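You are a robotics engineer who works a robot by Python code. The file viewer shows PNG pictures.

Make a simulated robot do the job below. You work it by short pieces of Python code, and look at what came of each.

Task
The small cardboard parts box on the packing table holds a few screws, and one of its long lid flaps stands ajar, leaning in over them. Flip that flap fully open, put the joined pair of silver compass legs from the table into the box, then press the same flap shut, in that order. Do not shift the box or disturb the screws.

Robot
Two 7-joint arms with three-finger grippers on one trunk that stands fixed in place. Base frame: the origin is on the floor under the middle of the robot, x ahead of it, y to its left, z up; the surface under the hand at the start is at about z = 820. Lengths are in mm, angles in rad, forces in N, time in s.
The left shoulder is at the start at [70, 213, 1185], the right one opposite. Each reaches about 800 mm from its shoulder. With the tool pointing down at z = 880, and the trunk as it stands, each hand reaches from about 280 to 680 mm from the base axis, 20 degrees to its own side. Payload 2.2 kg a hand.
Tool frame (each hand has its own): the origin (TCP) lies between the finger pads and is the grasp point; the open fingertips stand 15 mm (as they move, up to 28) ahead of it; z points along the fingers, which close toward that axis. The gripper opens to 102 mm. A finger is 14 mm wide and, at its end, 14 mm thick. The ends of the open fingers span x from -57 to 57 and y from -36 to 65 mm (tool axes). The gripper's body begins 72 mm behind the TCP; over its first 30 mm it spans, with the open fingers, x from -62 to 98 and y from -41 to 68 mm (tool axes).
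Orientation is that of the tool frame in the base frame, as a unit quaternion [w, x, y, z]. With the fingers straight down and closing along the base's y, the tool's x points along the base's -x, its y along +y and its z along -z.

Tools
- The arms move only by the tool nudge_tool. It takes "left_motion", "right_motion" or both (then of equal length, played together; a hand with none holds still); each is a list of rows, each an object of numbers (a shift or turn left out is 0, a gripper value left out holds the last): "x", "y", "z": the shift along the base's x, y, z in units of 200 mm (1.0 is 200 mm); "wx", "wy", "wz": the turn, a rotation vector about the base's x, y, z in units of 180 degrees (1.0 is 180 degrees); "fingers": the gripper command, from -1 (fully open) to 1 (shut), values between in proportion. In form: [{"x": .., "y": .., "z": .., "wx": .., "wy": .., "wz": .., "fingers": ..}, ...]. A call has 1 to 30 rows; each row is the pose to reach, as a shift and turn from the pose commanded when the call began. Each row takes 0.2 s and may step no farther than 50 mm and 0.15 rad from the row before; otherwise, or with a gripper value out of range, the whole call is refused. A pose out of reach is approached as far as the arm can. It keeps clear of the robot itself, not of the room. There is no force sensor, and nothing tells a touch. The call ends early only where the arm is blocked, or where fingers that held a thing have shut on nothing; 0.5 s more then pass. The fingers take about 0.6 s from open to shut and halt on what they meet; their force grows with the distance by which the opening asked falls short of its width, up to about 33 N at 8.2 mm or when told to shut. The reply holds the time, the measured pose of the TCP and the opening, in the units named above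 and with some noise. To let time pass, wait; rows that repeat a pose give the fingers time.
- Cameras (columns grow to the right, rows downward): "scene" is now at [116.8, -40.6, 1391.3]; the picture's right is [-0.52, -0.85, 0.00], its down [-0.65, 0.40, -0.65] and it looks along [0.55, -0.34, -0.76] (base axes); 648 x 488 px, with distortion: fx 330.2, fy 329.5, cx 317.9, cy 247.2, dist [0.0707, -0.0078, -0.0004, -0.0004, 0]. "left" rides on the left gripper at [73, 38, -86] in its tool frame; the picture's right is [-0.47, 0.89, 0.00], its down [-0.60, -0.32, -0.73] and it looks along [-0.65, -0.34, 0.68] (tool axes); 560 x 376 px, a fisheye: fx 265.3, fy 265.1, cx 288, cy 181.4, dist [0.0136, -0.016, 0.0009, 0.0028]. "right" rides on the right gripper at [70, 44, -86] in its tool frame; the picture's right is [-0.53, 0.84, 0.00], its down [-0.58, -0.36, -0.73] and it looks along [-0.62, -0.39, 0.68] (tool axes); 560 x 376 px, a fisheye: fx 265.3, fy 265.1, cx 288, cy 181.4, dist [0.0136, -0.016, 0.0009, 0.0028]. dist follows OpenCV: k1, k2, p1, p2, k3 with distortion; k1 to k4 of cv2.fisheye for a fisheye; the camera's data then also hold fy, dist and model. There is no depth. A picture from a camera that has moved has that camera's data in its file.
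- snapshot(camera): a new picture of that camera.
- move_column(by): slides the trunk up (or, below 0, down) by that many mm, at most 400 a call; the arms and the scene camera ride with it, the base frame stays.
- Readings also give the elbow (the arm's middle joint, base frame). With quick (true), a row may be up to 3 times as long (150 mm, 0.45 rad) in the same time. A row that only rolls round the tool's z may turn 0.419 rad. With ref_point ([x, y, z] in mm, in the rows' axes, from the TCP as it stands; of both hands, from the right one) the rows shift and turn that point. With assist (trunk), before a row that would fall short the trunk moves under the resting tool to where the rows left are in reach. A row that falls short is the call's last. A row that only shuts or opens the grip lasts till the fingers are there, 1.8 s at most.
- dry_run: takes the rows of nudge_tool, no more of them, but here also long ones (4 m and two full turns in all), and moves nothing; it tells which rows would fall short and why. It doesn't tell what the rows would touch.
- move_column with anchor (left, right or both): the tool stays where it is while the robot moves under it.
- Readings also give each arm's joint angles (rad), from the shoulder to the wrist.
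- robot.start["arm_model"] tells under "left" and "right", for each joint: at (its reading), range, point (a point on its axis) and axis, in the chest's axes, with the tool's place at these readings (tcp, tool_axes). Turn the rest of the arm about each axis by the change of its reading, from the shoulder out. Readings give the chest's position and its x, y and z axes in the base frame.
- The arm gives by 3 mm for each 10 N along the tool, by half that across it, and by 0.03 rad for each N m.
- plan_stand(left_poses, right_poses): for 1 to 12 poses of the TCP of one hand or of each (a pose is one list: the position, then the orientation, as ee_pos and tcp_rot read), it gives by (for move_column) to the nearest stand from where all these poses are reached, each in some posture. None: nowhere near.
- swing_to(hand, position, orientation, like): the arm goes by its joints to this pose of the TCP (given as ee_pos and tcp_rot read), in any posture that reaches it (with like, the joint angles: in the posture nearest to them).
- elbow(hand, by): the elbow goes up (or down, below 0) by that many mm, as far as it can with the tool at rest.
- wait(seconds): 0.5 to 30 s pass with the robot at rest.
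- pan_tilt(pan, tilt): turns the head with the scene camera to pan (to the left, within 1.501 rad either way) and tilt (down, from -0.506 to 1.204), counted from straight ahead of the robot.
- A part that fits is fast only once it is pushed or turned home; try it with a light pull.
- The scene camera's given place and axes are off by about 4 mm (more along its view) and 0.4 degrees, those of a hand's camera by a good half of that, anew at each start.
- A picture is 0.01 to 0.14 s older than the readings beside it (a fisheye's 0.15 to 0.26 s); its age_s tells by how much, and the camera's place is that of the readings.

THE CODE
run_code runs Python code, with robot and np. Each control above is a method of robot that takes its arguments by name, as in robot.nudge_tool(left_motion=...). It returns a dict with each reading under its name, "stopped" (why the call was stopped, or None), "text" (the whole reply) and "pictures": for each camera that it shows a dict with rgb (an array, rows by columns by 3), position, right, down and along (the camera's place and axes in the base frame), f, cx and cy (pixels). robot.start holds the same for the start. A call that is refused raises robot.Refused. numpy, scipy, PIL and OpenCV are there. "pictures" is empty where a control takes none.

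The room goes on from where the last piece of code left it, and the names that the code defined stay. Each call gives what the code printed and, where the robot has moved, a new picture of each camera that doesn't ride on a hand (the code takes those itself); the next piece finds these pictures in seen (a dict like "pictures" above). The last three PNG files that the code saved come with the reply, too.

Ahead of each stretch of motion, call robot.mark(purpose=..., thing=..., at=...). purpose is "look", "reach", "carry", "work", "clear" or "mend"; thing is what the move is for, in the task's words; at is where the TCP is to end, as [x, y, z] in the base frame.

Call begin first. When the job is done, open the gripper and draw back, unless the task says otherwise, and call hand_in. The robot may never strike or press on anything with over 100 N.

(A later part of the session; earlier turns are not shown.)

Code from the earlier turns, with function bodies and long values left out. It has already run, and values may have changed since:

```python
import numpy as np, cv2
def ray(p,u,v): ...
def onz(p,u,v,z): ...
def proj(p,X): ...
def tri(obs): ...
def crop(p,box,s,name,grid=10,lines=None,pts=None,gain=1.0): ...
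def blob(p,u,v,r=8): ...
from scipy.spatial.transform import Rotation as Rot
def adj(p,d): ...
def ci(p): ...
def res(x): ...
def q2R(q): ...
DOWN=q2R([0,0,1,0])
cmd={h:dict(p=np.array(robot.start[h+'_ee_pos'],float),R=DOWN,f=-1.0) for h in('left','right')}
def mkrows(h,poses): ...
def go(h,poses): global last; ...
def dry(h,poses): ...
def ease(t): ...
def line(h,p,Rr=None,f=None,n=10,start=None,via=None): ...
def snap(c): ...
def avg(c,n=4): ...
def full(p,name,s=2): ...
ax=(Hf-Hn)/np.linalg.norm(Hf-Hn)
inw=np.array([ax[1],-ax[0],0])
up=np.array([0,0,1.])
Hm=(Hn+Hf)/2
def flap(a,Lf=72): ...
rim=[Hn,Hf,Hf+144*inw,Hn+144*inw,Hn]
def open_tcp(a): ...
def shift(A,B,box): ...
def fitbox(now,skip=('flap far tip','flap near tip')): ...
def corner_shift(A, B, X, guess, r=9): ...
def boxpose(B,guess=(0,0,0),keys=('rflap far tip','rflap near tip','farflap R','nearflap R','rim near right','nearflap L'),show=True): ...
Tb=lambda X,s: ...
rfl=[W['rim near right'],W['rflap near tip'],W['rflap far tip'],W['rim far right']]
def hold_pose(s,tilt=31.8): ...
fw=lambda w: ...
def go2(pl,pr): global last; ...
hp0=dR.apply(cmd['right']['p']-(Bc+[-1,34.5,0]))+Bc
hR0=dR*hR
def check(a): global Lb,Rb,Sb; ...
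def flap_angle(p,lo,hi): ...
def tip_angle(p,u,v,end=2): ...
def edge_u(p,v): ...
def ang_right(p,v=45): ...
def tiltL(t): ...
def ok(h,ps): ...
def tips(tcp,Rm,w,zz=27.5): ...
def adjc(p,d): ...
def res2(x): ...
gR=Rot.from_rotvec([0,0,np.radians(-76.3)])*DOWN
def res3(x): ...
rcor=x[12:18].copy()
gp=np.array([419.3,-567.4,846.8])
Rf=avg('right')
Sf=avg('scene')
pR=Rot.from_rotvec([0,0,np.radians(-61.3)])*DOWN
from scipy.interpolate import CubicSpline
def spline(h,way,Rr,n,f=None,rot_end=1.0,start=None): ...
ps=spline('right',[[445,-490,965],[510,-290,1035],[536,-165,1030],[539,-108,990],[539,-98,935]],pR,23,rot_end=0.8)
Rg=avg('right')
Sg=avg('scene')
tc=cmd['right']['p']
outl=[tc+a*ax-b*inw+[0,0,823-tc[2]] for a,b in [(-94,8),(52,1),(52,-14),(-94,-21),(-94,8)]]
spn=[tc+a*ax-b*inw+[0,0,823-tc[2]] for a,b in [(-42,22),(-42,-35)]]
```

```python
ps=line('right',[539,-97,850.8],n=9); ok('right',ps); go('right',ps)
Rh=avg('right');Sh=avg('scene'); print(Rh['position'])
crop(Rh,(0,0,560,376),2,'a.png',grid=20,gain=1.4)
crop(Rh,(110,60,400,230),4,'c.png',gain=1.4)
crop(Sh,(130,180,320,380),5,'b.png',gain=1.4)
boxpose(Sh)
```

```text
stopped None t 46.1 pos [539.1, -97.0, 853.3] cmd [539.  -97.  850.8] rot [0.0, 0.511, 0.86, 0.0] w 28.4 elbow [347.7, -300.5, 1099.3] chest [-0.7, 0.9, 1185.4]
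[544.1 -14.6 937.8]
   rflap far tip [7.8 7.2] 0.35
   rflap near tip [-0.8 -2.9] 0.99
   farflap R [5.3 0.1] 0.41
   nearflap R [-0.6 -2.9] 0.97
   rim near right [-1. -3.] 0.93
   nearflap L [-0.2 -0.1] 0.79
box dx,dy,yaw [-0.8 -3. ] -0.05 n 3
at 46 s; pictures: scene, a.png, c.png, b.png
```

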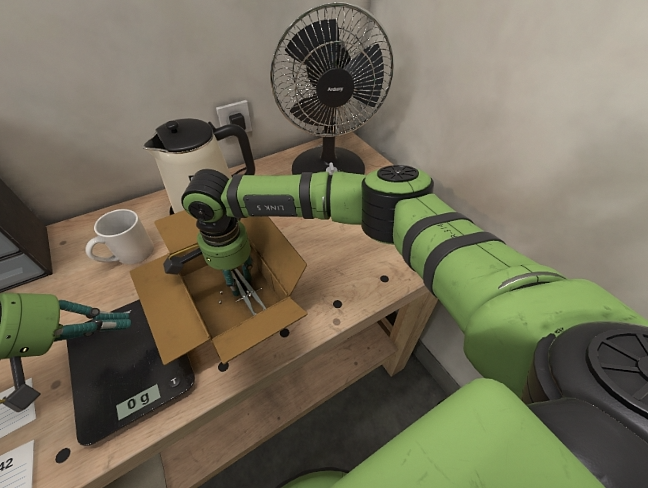

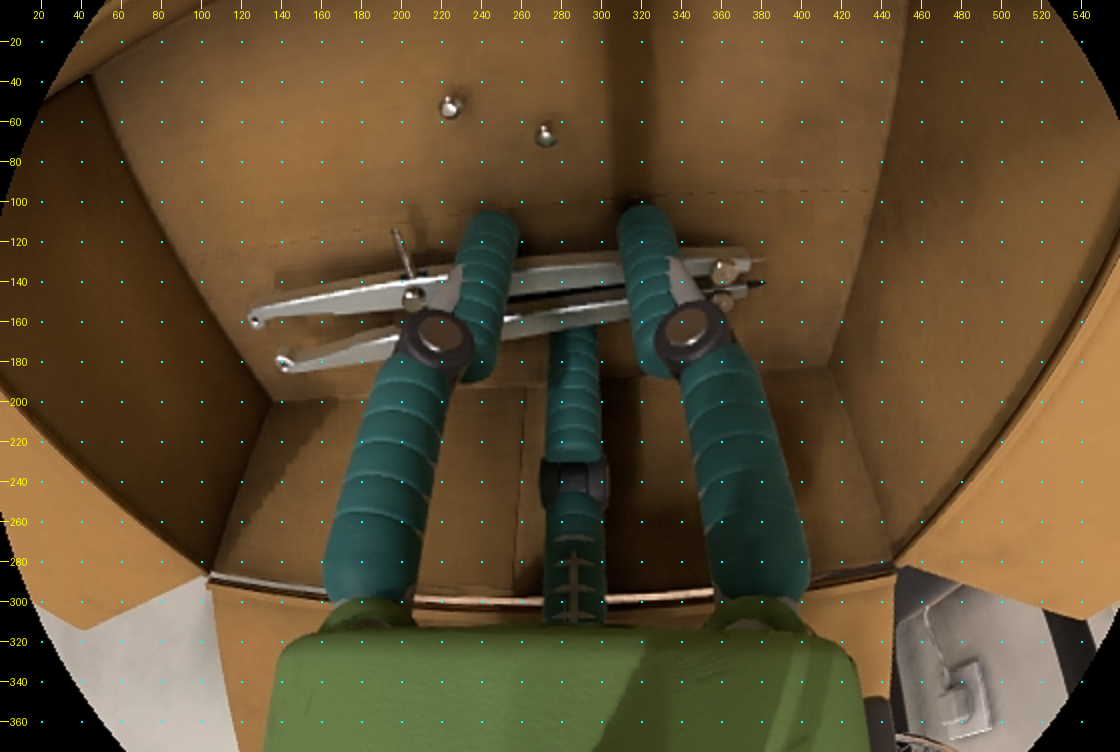

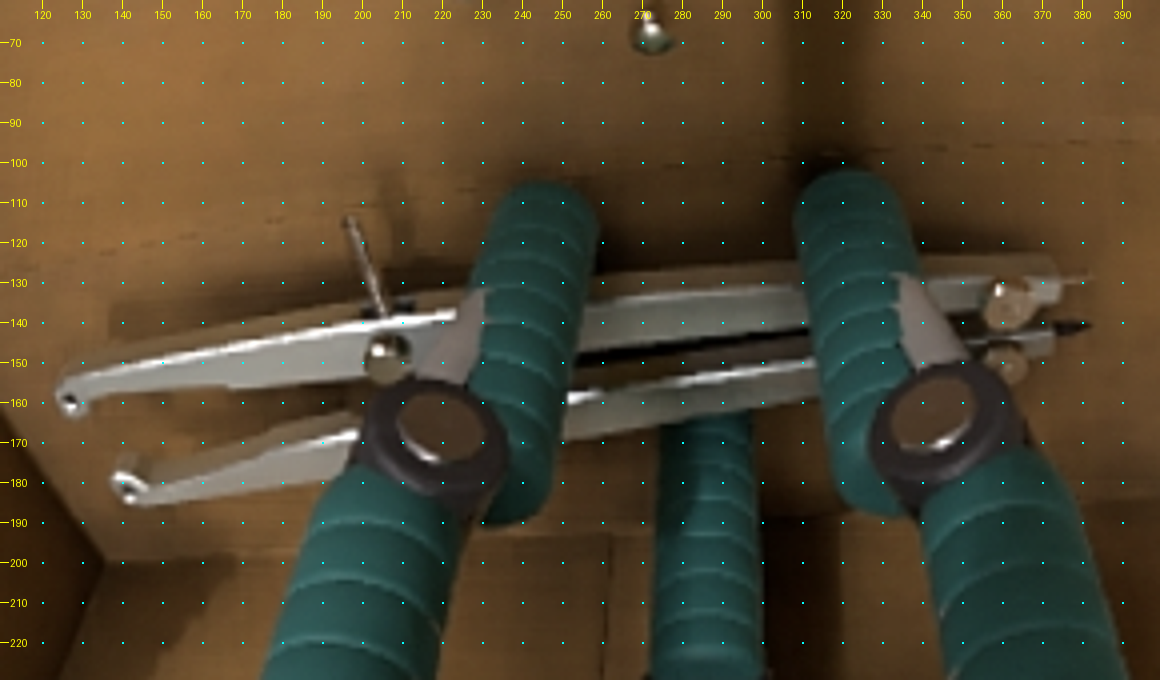

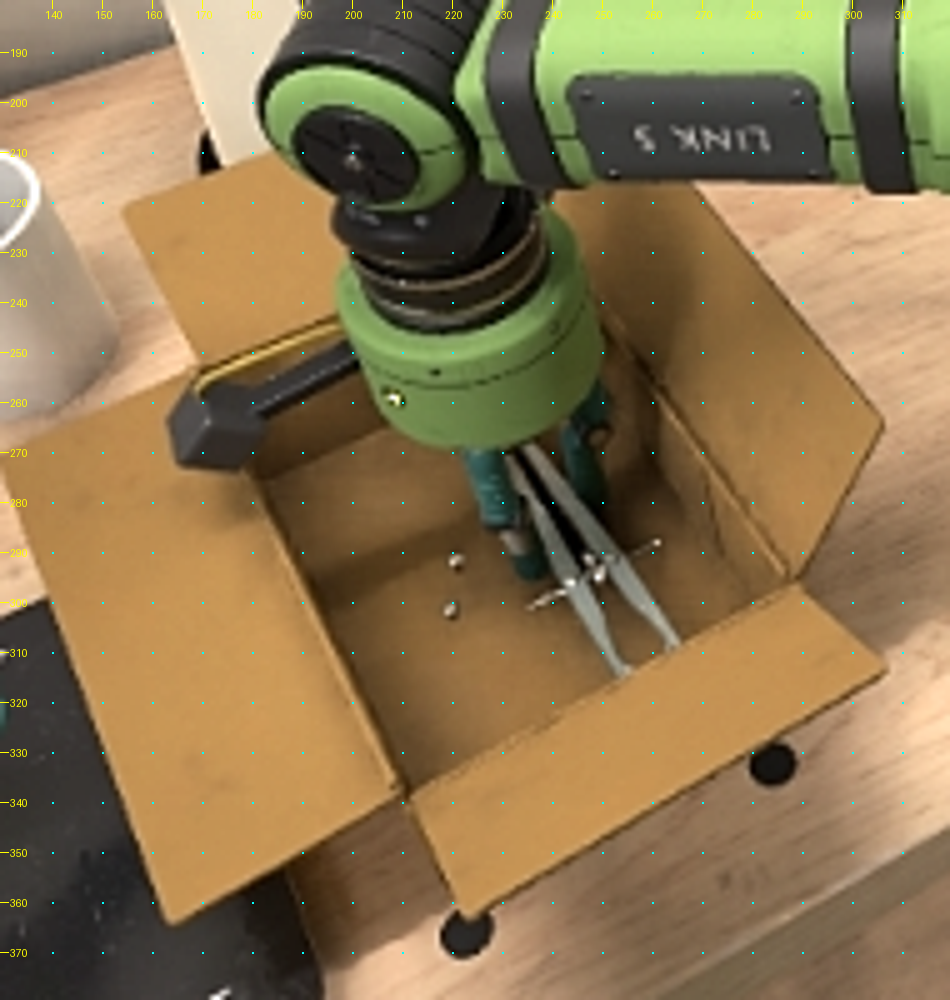

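```python
robot.mark(purpose='clear',thing='joined pair of silver compass legs',at=[539,-97,945])
p0=cmd['right']['p']
ps=[(p0,pR,fw(32)),(p0,pR,fw(42))]
ps+=line('right',[539,-97,945],n=8,start=ps[-1]); ok('right',ps); go('right',ps)
Rh=avg('right');Sh=avg('scene')
crop(Rh,(0,0,560,376),2,'a.png',grid=20,gain=1.4)
crop(Sh,(130,180,320,380),5,'b.png',lines=[rim,rfl,flap(180)],gain=1.4)
boxpose(Sh)
hp1=hp0+[0,0.8,0]; pre=hp1-hR0.apply([0,0,50])
ps=spline('right',[[537,-108,995],[530,-160,1030],[523,-208,1024],pre,hp1-hR0.apply([0,0,25]),hp1],hR0,20,f=fw(46),rot_end=0.68)
for p,Rr,f in ps:
    T=np.concatenate(tips(p,Rr,46,28)); print(p.round(0),'tips y',T[:,1].min().round(),T[:,1].max().round(),'zmin',T[:,2].min().round(), 'rel',hR0.inv().apply(p-hp1).round(1))
ok('right',ps)
```

```text
stopped None t 48.5 pos [537.1, -95.4, 946.3] cmd [539. -97. 945.] rot [0.0, 0.511, 0.86, 0.0] w 39.7 elbow [356.9, -311.4, 1146.6] chest [-0.7, 0.9, 1185.3]
   rflap far tip [ 0.9 -1.1] 0.88
   rflap near tip [-1.1 -3.5] 0.99
   farflap R [  9.1 -14.5] 0.11
   nearflap R [-0.5 -2.9] 0.98
   rim near right [-0.7 -3.5] 0.94
   nearflap L [-0.1 -0.1] 0.8
box dx,dy,yaw [-1.2 -2.2] 0.48 n 4
[539. -97. 947.] tips y -134.0 -75.0 zmin 919.0 rel [-22.5  71.1  58.3]
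[539. -98. 952.] tips y -134.0 -74.0 zmin 923.0 rel [-22.3  73.4  53.7]
[539. -98. 960.] tips y -133.0 -72.0 zmin 930.0 rel [-22.1  77.   46.4]
[ 538. -100.  970.] tips y -133.0 -70.0 zmin 939.0 rel [-21.7  81.2  36.8]
[ 538. -103.  982.] tips y -133.0 -70.0 zmin 949.0 rel [-21.1  85.2  25.1]
[ 537. -108.  995.] tips y -135.0 -71.0 zmin 961.0 rel [-20.1  87.3  11.7]
[ 536. -117. 1007.] tips y -140.0 -77.0 zmin 972.0 rel [-18.5  86.   -3. ]
[ 534. -130. 1017.] tips y -149.0 -88.0 zmin 981.0 rel [-16.3  80.6 -18.5]
[ 532. -146. 1025.] tips y -161.0 -102.0 zmin 989.0 rel [-13.5  71.3 -34. ]
[ 529. -165. 1031.] tips y -175.0 -119.0 zmin 995.0 rel [-10.3  58.6 -48.6]
[ 527. -184. 1033.] tips y -191.0 -138.0 zmin 998.0 rel [ -6.8  43.5 -60.7]
[ 524. -201. 1030.] tips y -205.0 -155.0 zmin 994.0 rel [ -3.7  27.3 -66.2]
[ 522. -212. 1018.] tips y -217.0 -166.0 zmin 983.0 rel [ -1.3  11.5 -62.5]
[ 521. -216. 1003.] tips y -221.0 -169.0 zmin 967.0 rel [ -0.    0.5 -51.1]
[ 521. -210.  990.] tips y -215.0 -164.0 zmin 955.0 rel [  0.2  -1.4 -37.4]
[ 521. -202.  980.] tips y -207.0 -156.0 zmin 944.0 rel [ -0.    0.  -24.6]
[ 520. -196.  971.] tips y -201.0 -150.0 zmin 936.0 rel [ -0.1   0.5 -14.3]
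[ 520. -192.  965.] tips y -197.0 -146.0 zmin 929.0 rel [-0.   0.3 -6.6]
[ 520. -190.  960.] tips y -195.0 -144.0 zmin 925.0 rel [-0.   0.1 -1.7]
[ 520. -189.  959.] tips y -194.0 -143.0 zmin 924.0 rel [ 0.  0. -0.]
at 48 s; pictures: scene, a.png, b.png
```

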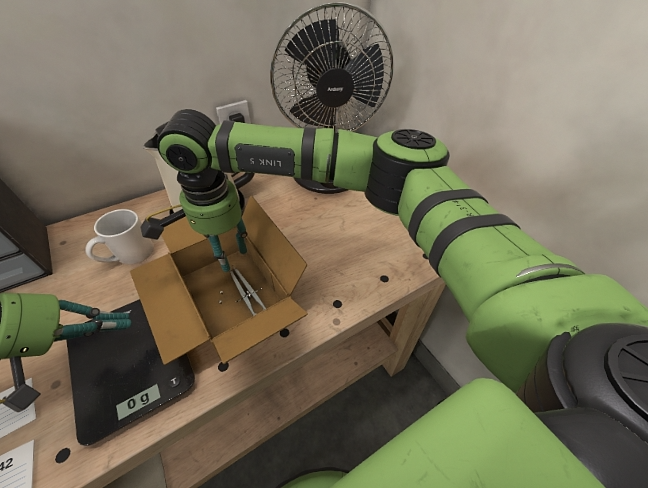

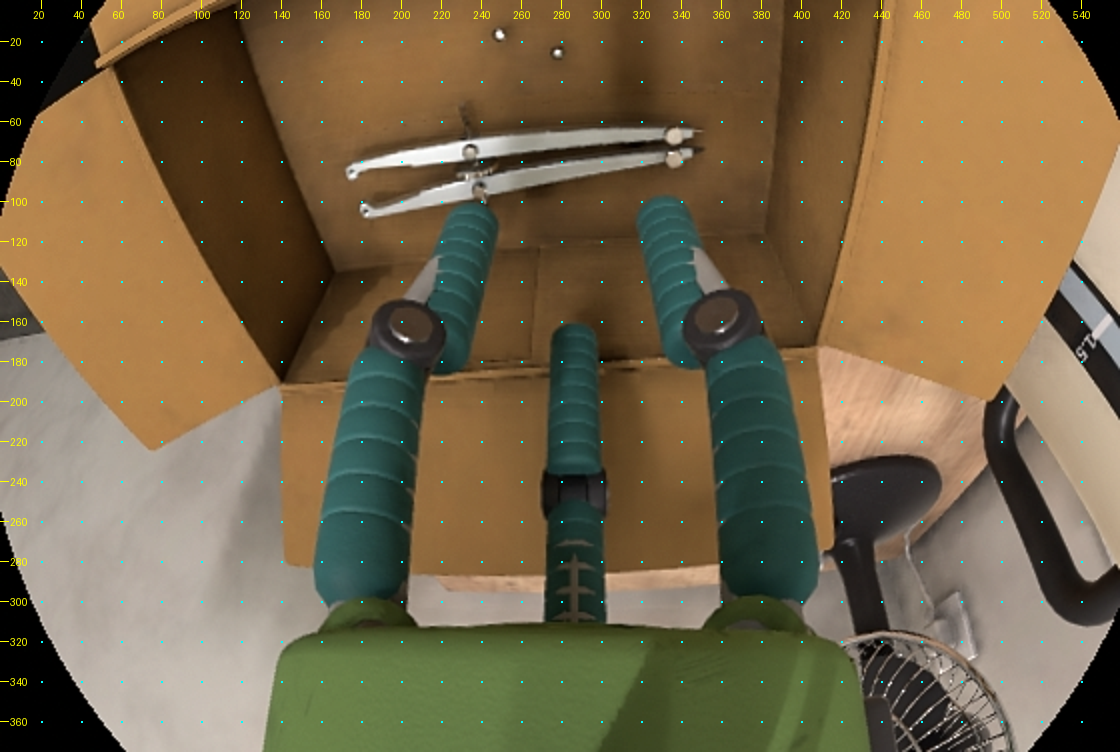

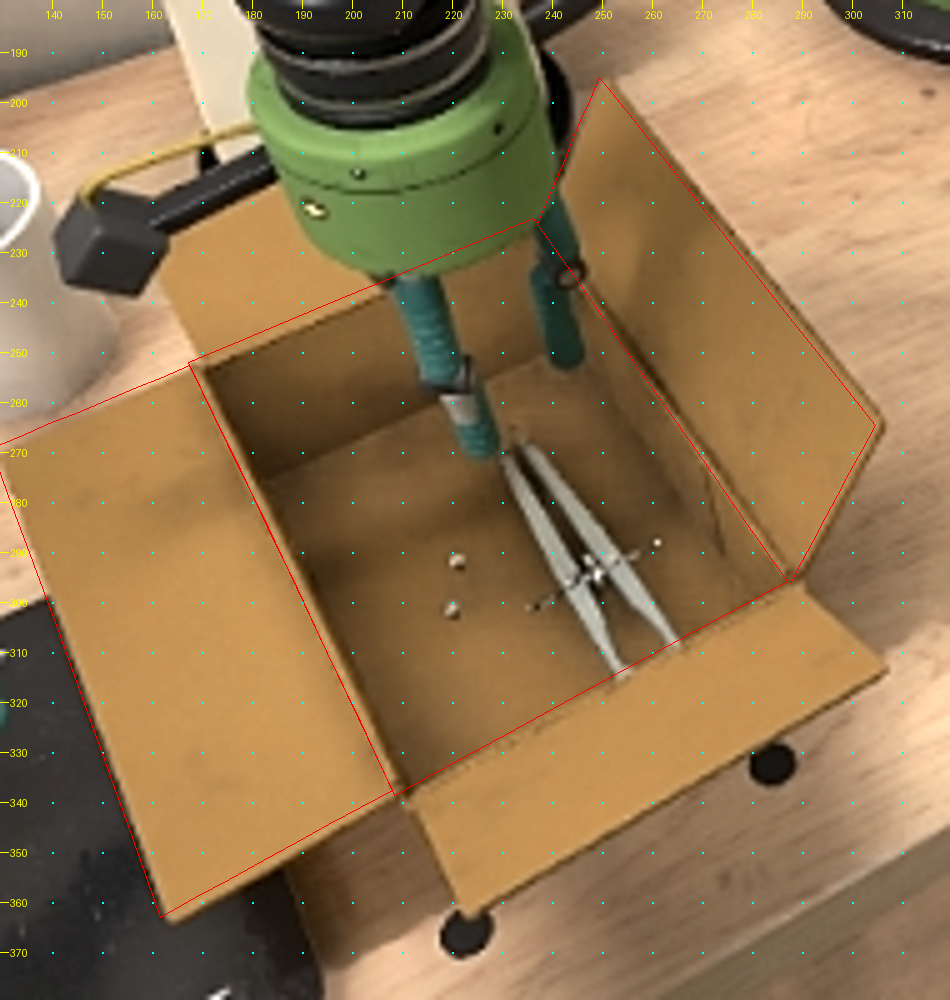

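```python
hp1=hp0+[0,1.2,0]; pre=hp1-hR0.apply([0,0,48])
ps=spline('right',[[537,-108,993],[530,-160,1022],[523,-203,1018],pre],hR0,15,f=fw(46),rot_end=0.95)
ok('right',ps)
robot.mark(purpose='reach',thing='cardboard parts box',at=hp1.tolist())
go('right',ps)
Rb=avg('right'); print(Rb['position']-hR0.apply([70,44,-85.5]))
crop(Rb,(0,0,560,376),2,'c.png',grid=20,lines=[rim,rfl,flap(180)],gain=1.3)
```

```text
stopped None t 52.0 pos [521.8, -213.5, 999.3] cmd [ 521.  -214.   999.7] rot [-0.005, -0.016, 0.962, 0.272] w 42.5 elbow [274.1, -436.1, 1132.0] chest [-0.6, 1.0, 1185.3]
[ 521.7491 -212.8237 1000.1481]
at 52 s; pictures: scene, c.png
```

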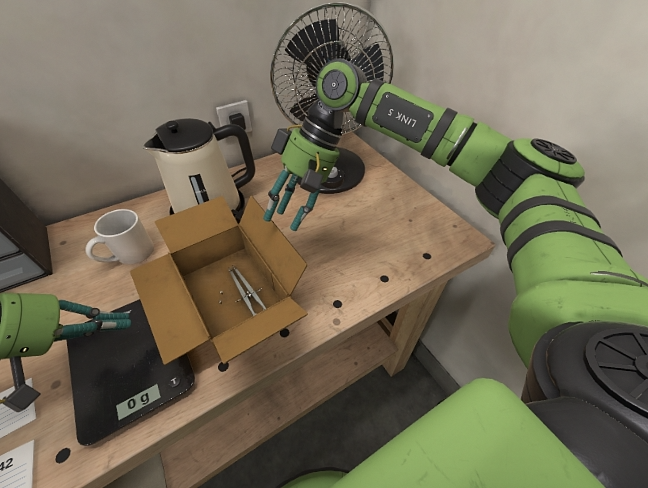

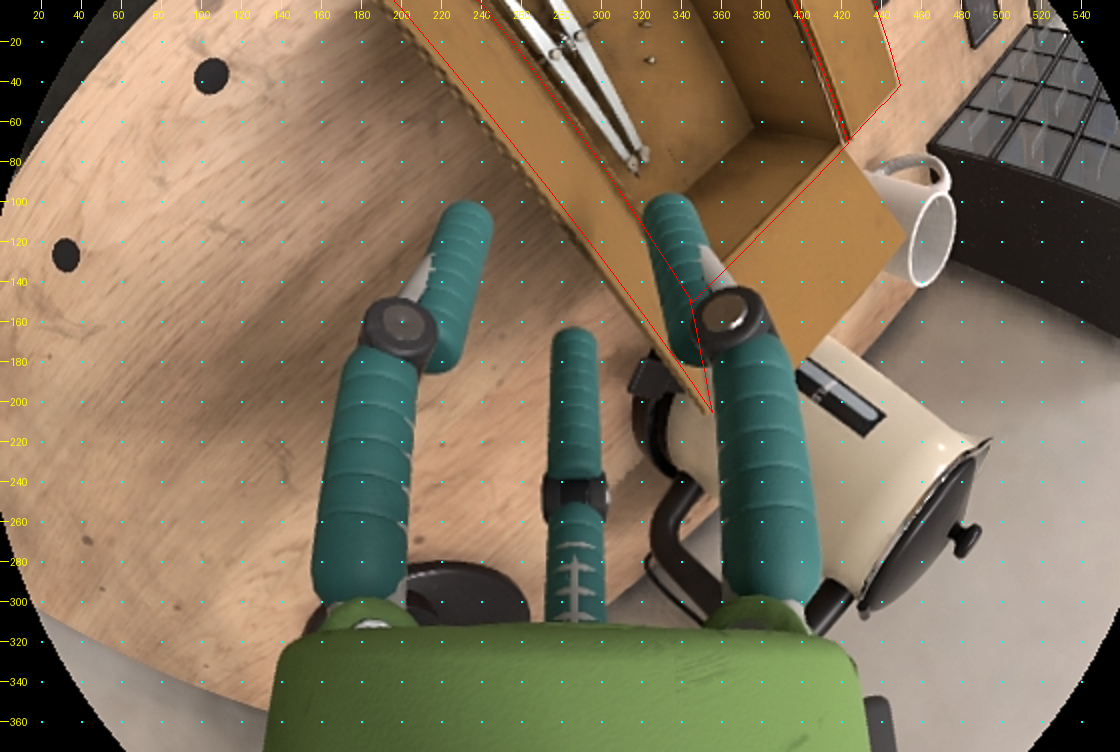

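```python
hp1=hp0+[0,-0.3,0]
pr=line('right',hp1,n=6)+[(hp1,hR0,fw(w)) for w in (30,18,13)]+[(hp1,hR0,1.0)]
pl=line('left',[513,84,890],n=10,via=[[513,104,892]])
ok('right',pr);ok('left',pl)
go2(pl,pr)
check(180)
def close_pose(a,rr=56):
    t=45 if a>=110 else 45-30*ease((110-max(a,0))/110)
    Rr=tiltL(t); c,s=np.cos(np.radians(a)),np.sin(np.radians(a))
    d=c*inw+s*up; nout=-s*inw+c*up; H=Hm+[0,-1,0]
    if a>=135: return H+72*d+1.5*nout-Rr.apply([0,-10.5,11]),Rr,1
    T=np.concatenate(tips(np.zeros(3),Rr,0,27.5)); h=T@nout; wgt=np.exp(-(h-h.min())/1.5); cpt=(T*wgt[:,None]).sum(0)/wgt.sum()
    return H+(rr-cpt@d)*d+(1.5-h.min())*nout,Rr,1
for a in (180,170,150,136,134,120,90,60,30,15,5,0): print(a,close_pose(a)[0].round(1))
```

```text
left stopped None t 54.2 pos [513.0, 84.8, 891.0] cmd [513.  84. 890.] rot [0.007, -0.016, 0.923, -0.383] w 0.0 elbow [295.5, 401.1, 1121.4]
right stopped None t 54.2 pos [519.6, -190.1, 959.1] cmd [ 520.  -190.2  958.9] rot [-0.005, -0.017, 0.962, 0.272] w 4.5 elbow [272.0, -425.1, 1117.1]
   rflap far tip [ 0.7 -0. ] 0.98
   rflap near tip [ 2.7 -2.9] 0.93
   farflap R [1.9 1.9] 1.0
   nearflap R [ 2.3 -1.5] 0.99
   rim near right [ 2.  -1.3] 0.95
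   nearflap L [0.3 0.1] 0.81
box dx,dy,yaw [ 1.  -0.6] 0.58 n 5
180 [512.9  79.7 895.9]
170 [513.   78.9 908.4]
150 [513.3  70.8 932.1]
136 [513.7  60.6 946.3]
134 [513.7  59.4 948.3]
120 [514.1  48.8 957. ]
90 [515.2  20.4 967.1]
60 [516.4 -11.6 965.7]
30 [517.5 -40.9 951.4]
15 [518.  -54.  939.9]
5 [518.3 -61.1 932.9]
0 [518.4 -63.8 928.7]
at 54 s; pictures: scene, a.png, c.png, b.png
```

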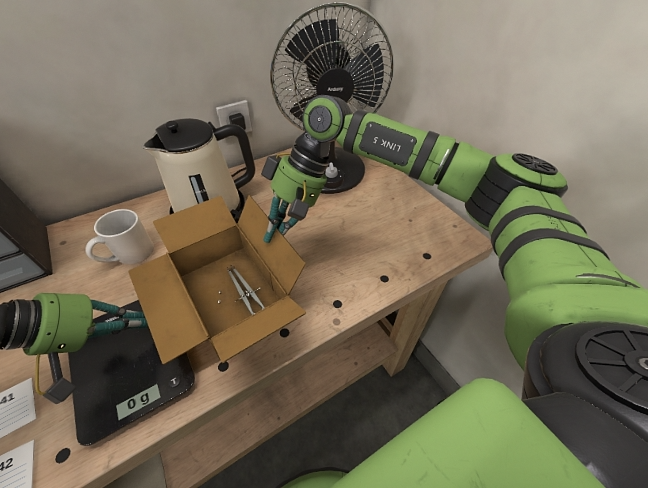

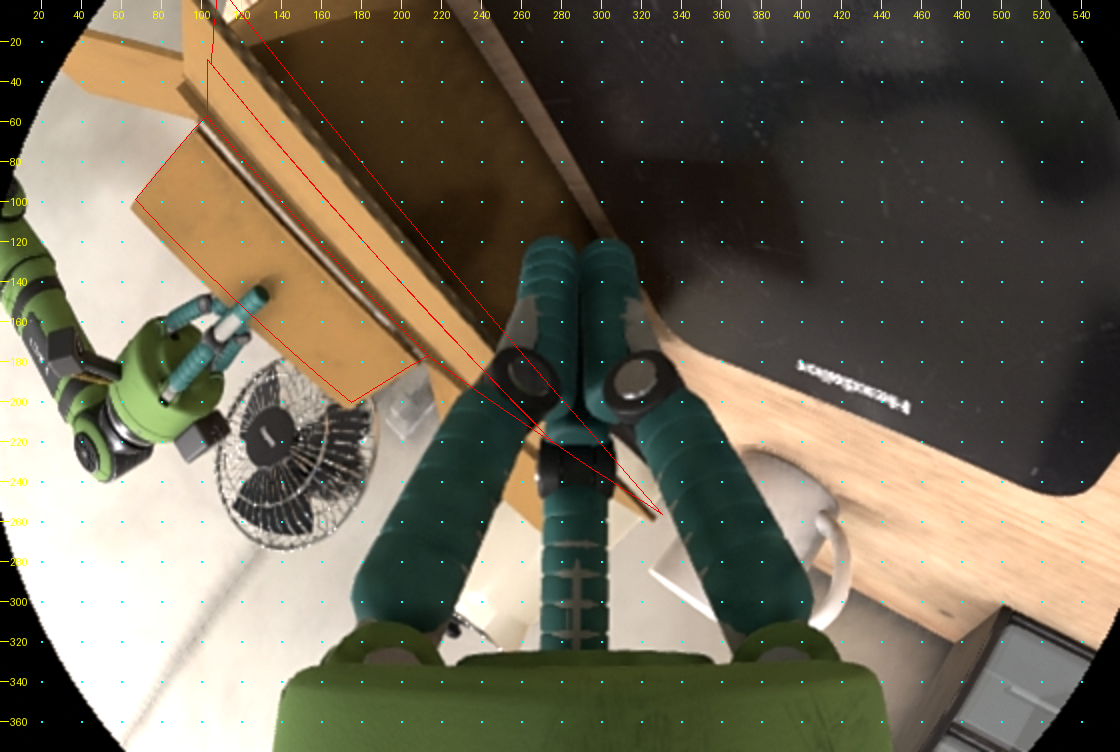

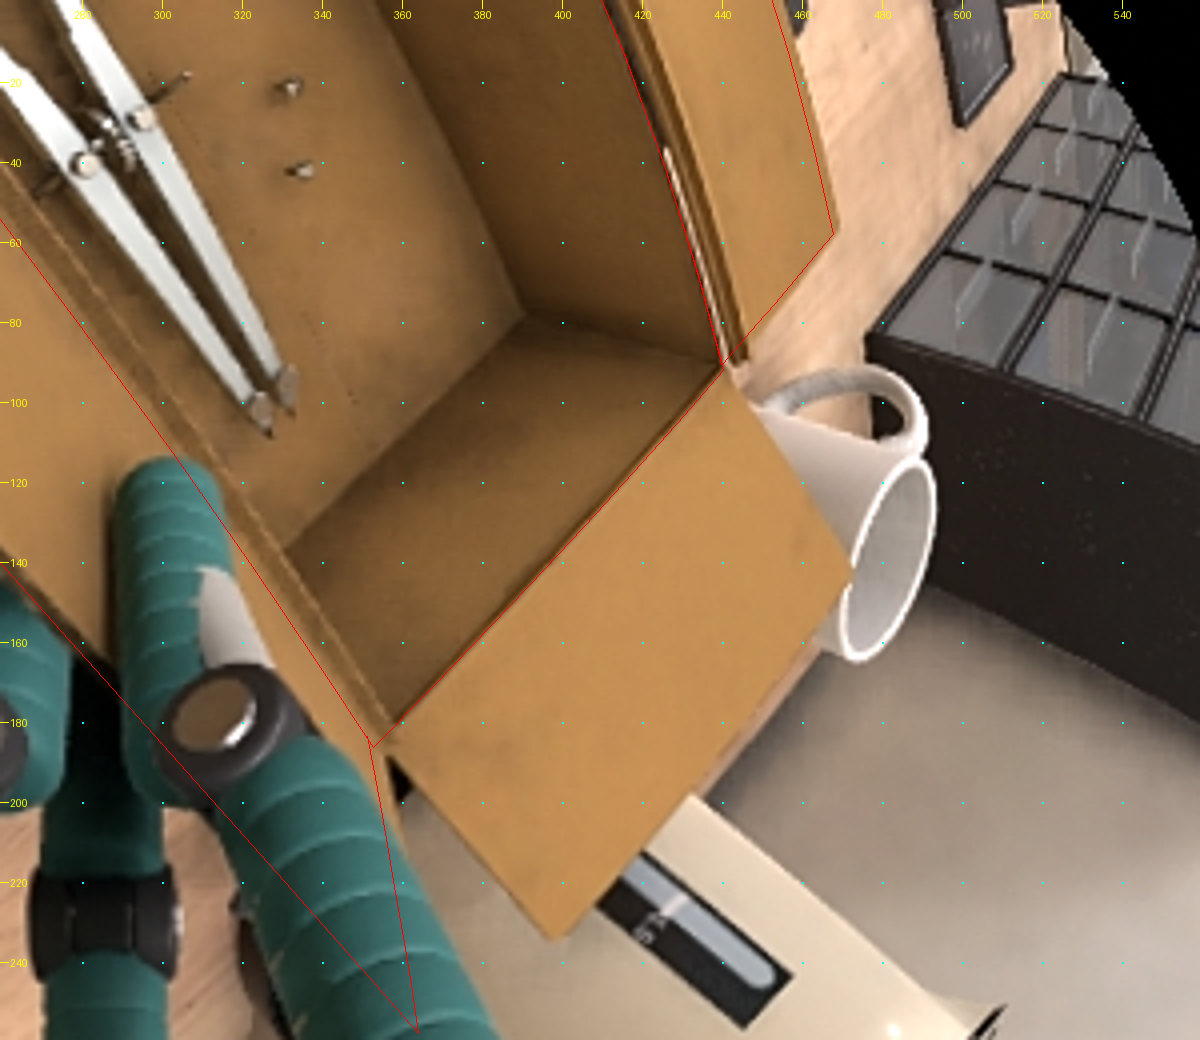

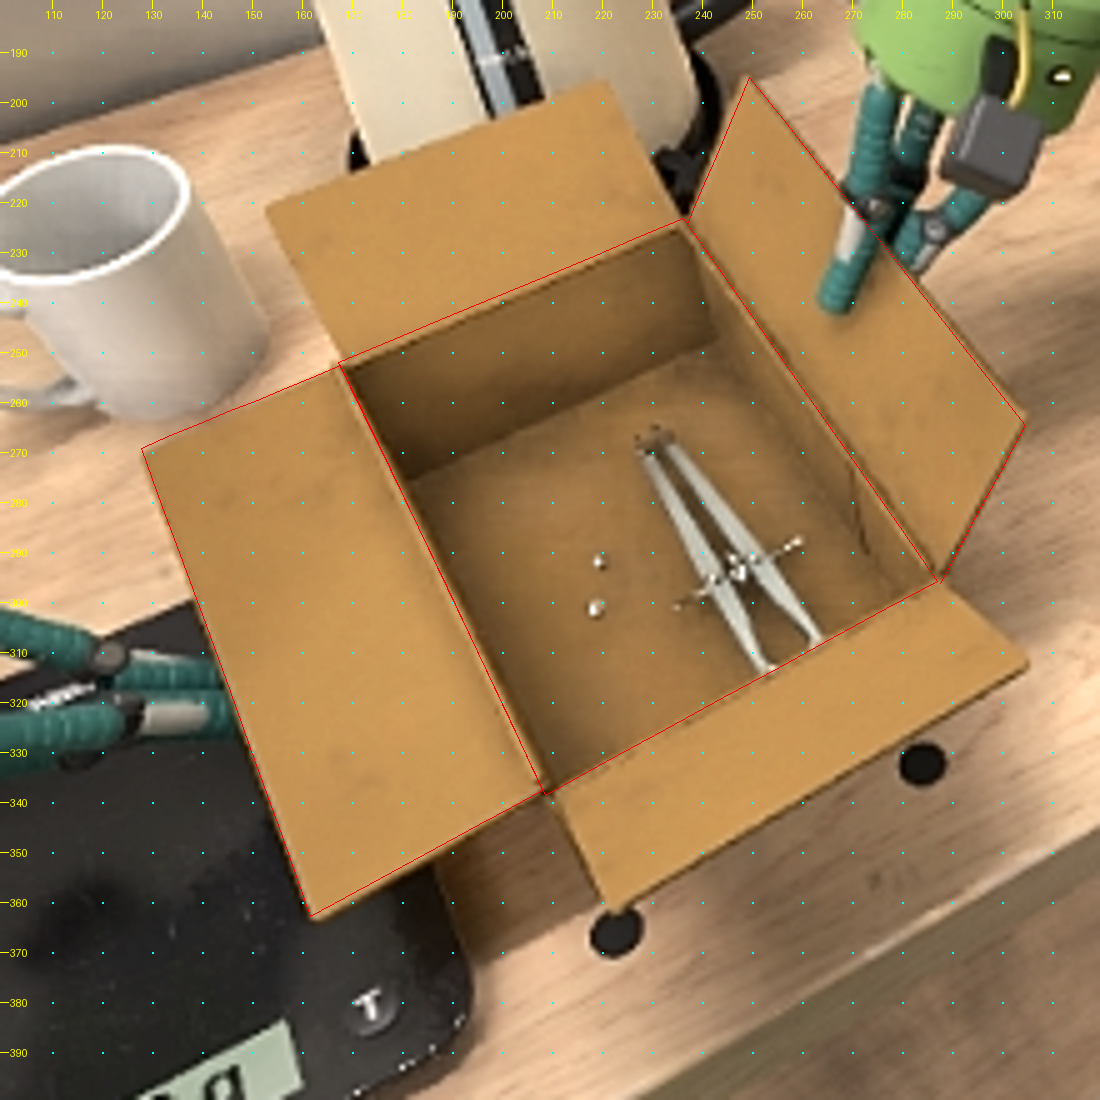

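```python
ok('left',[close_pose(a) for a in np.linspace(180,0,25)])
robot.mark(purpose='work',thing='long lid flap',at=close_pose(0)[0].tolist())
go('left',[close_pose(a) for a in (181,176,171,166)])
check(166)
```

```text
stopped None t 55.4 pos [514.4, 76.3, 913.4] cmd [513.   78.  913.3] rot [0.007, -0.016, 0.923, -0.383] w 0.0 elbow [299.0, 403.0, 1130.2] chest [-0.7, 0.8, 1185.3]
   rflap far tip [ 1.  -0.8] 0.96
   rflap near tip [ 2.9 -3.6] 0.94
   farflap R [ 2.  -0.6] 1.0
   nearflap R [ 2.9 -2.1] 0.99
   rim near right [ 2.6 -2.1] 0.95
   nearflap L [ 0.3 -0. ] 0.76
box dx,dy,yaw [ 1.7 -1.7] 0.35 n 5
at 55 s; pictures: scene, a.png, c.png, b.png
```

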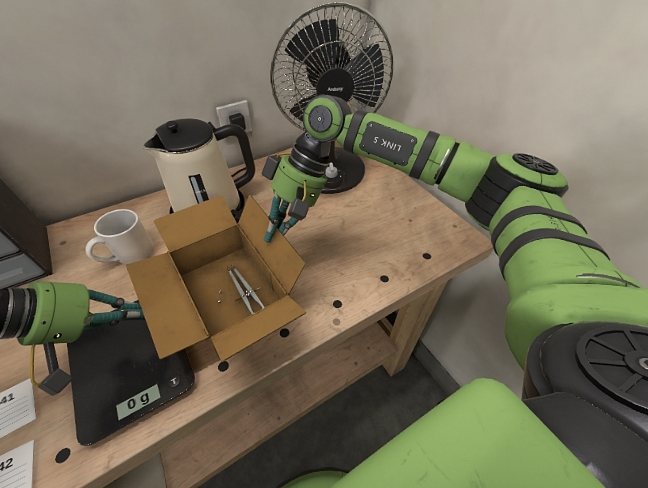

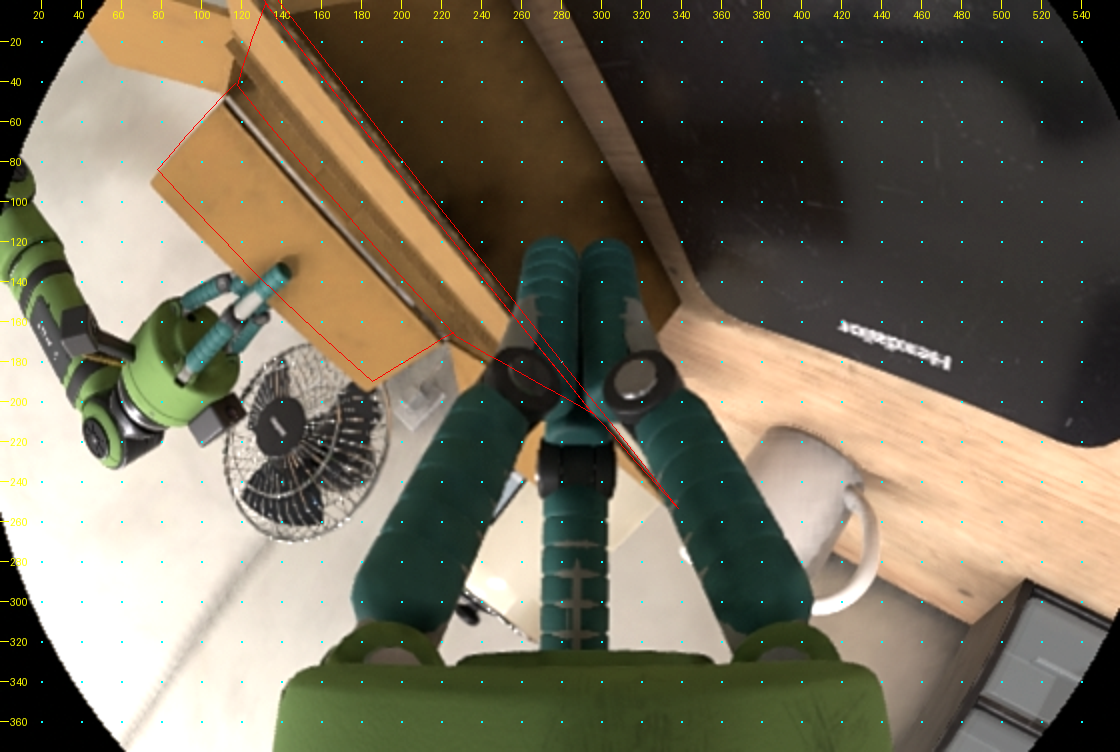

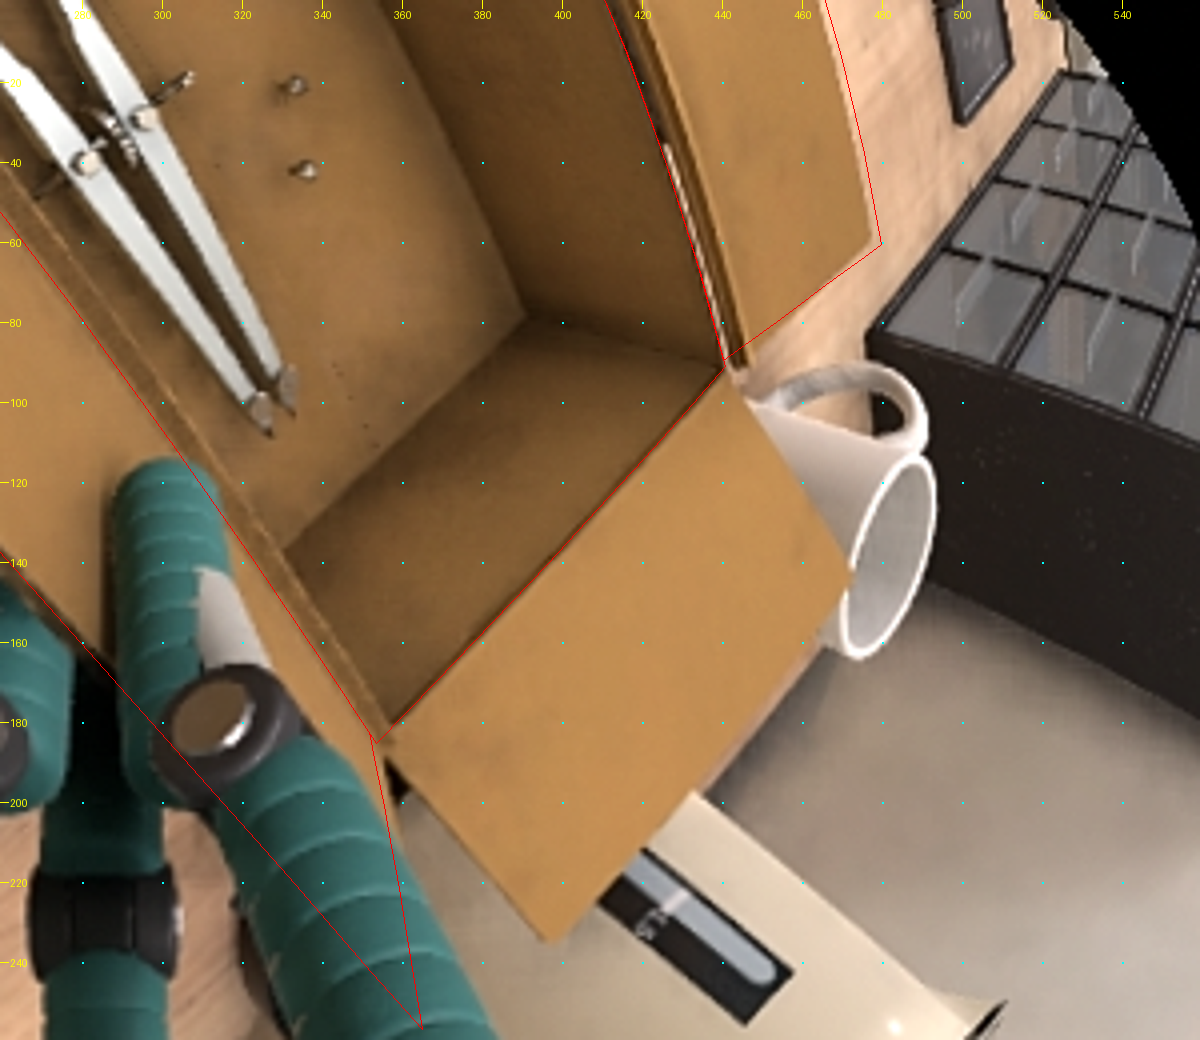

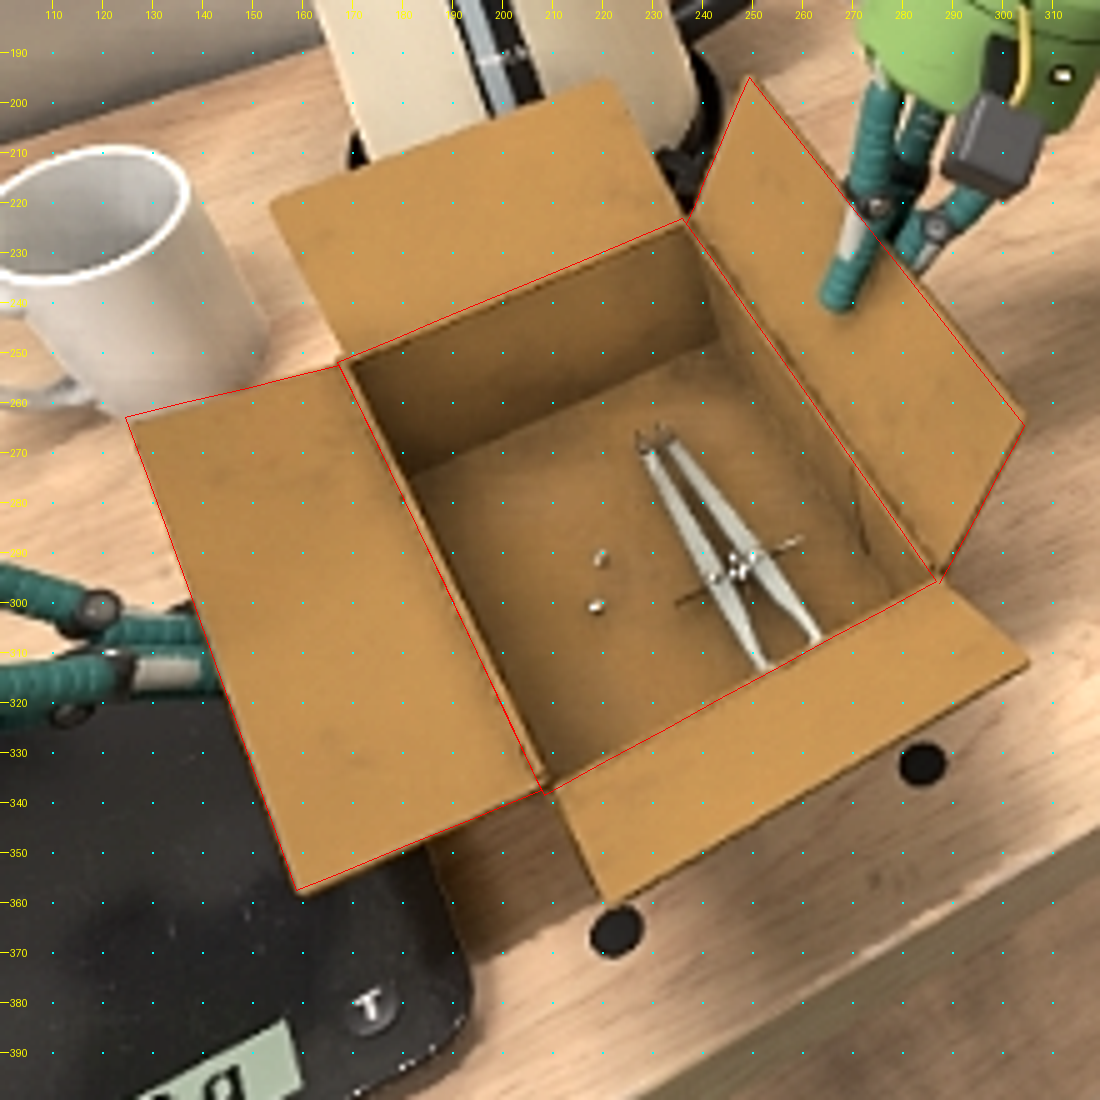

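```python
go('left',[close_pose(a) for a in (162,157,151,145,139,132,126,120)])
check(120)
```

```text
stopped None t 57.4 pos [513.7, 49.1, 956.2] cmd [514.1  48.8 957. ] rot [0.007, -0.017, 0.923, -0.383] w 0.0 elbow [312.1, 392.1, 1152.2] chest [-0.1, -0.7, 1186.2]
   rflap far tip [ 1.3 -0.6] 0.98
   rflap near tip [ 2.6 -3.3] 0.93
   farflap R [2.  0.6] 1.0
   nearflap R [ 2.6 -1.7] 0.99
   rim near right [ 2.2 -1.8] 0.95
   nearflap L [ 0.4 -0.1] 0.91
box dx,dy,yaw [ 1.5 -0.9] 0.33 n 6
at 57 s; pictures: scene, a.png, c.png, b.png
```

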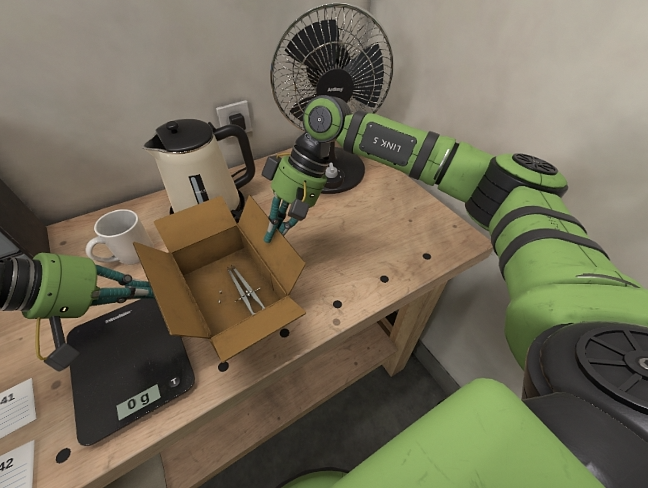

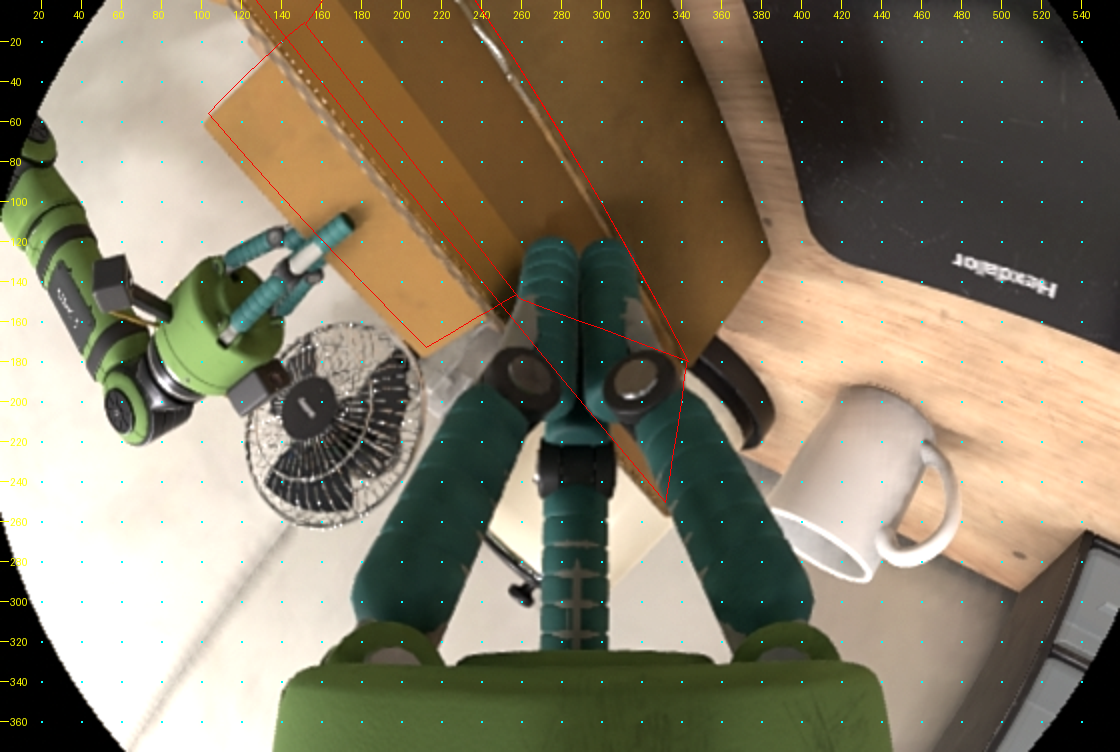

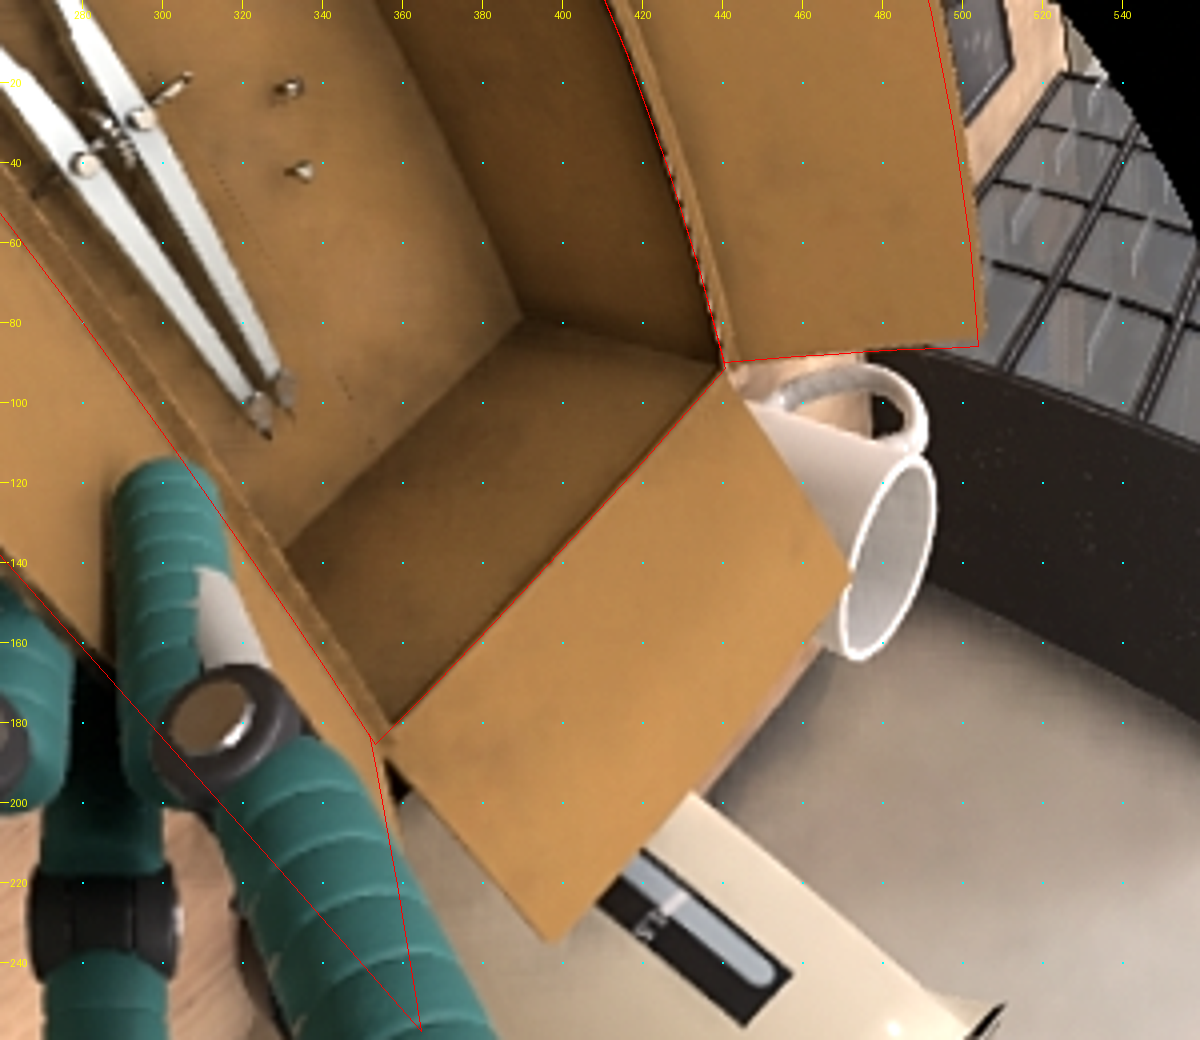

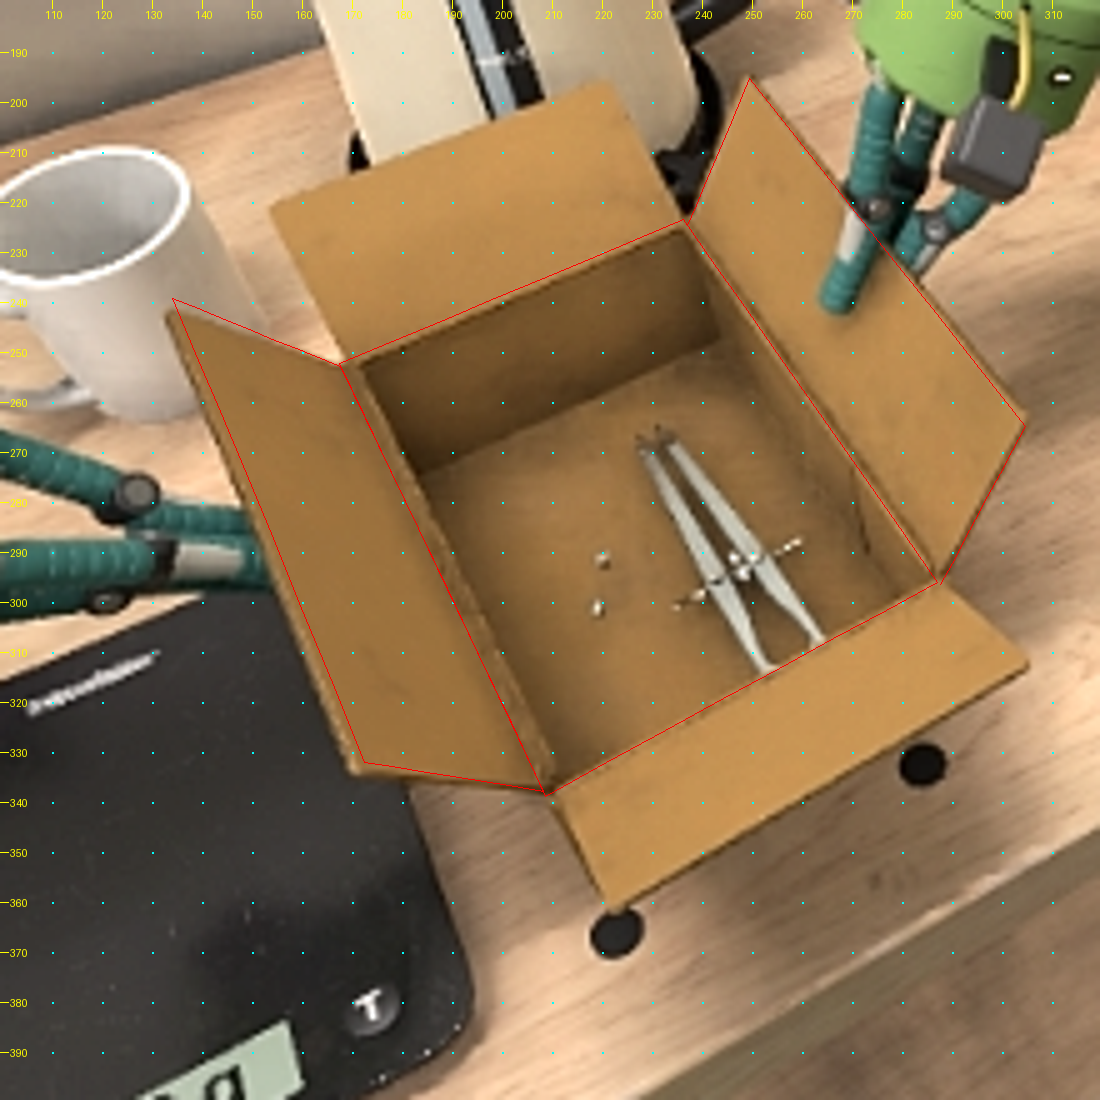

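```python
ps=[close_pose(a) for a in (116,109,101,93,85,77,69,61,53,45,37,29,22,16,12,10)]
ok('left',ps); go('left',ps)
check(10)
```

```text
stopped None t 61.1 pos [518.1, -59.5, 935.6] cmd [518.2 -57.7 936.6] rot [0.003, -0.018, 0.99, -0.137] w 0.0 elbow [372.5, 231.5, 1204.0] chest [0.2, -0.3, 1183.7]
   rflap far tip [ 0.7 -0.5] 0.97
   rflap near tip [ 2.6 -2.7] 0.93
   farflap R [1.5 0.5] 1.0
   nearflap R [ 2.6 -1.2] 0.99
   rim near right [ 2.5 -1.4] 0.97
   nearflap L [-0.1 -0.3] 0.88
box dx,dy,yaw [ 1.3 -0.7] 0.31 n 6
at 61 s; pictures: scene, a.png, c.png, b.png
```

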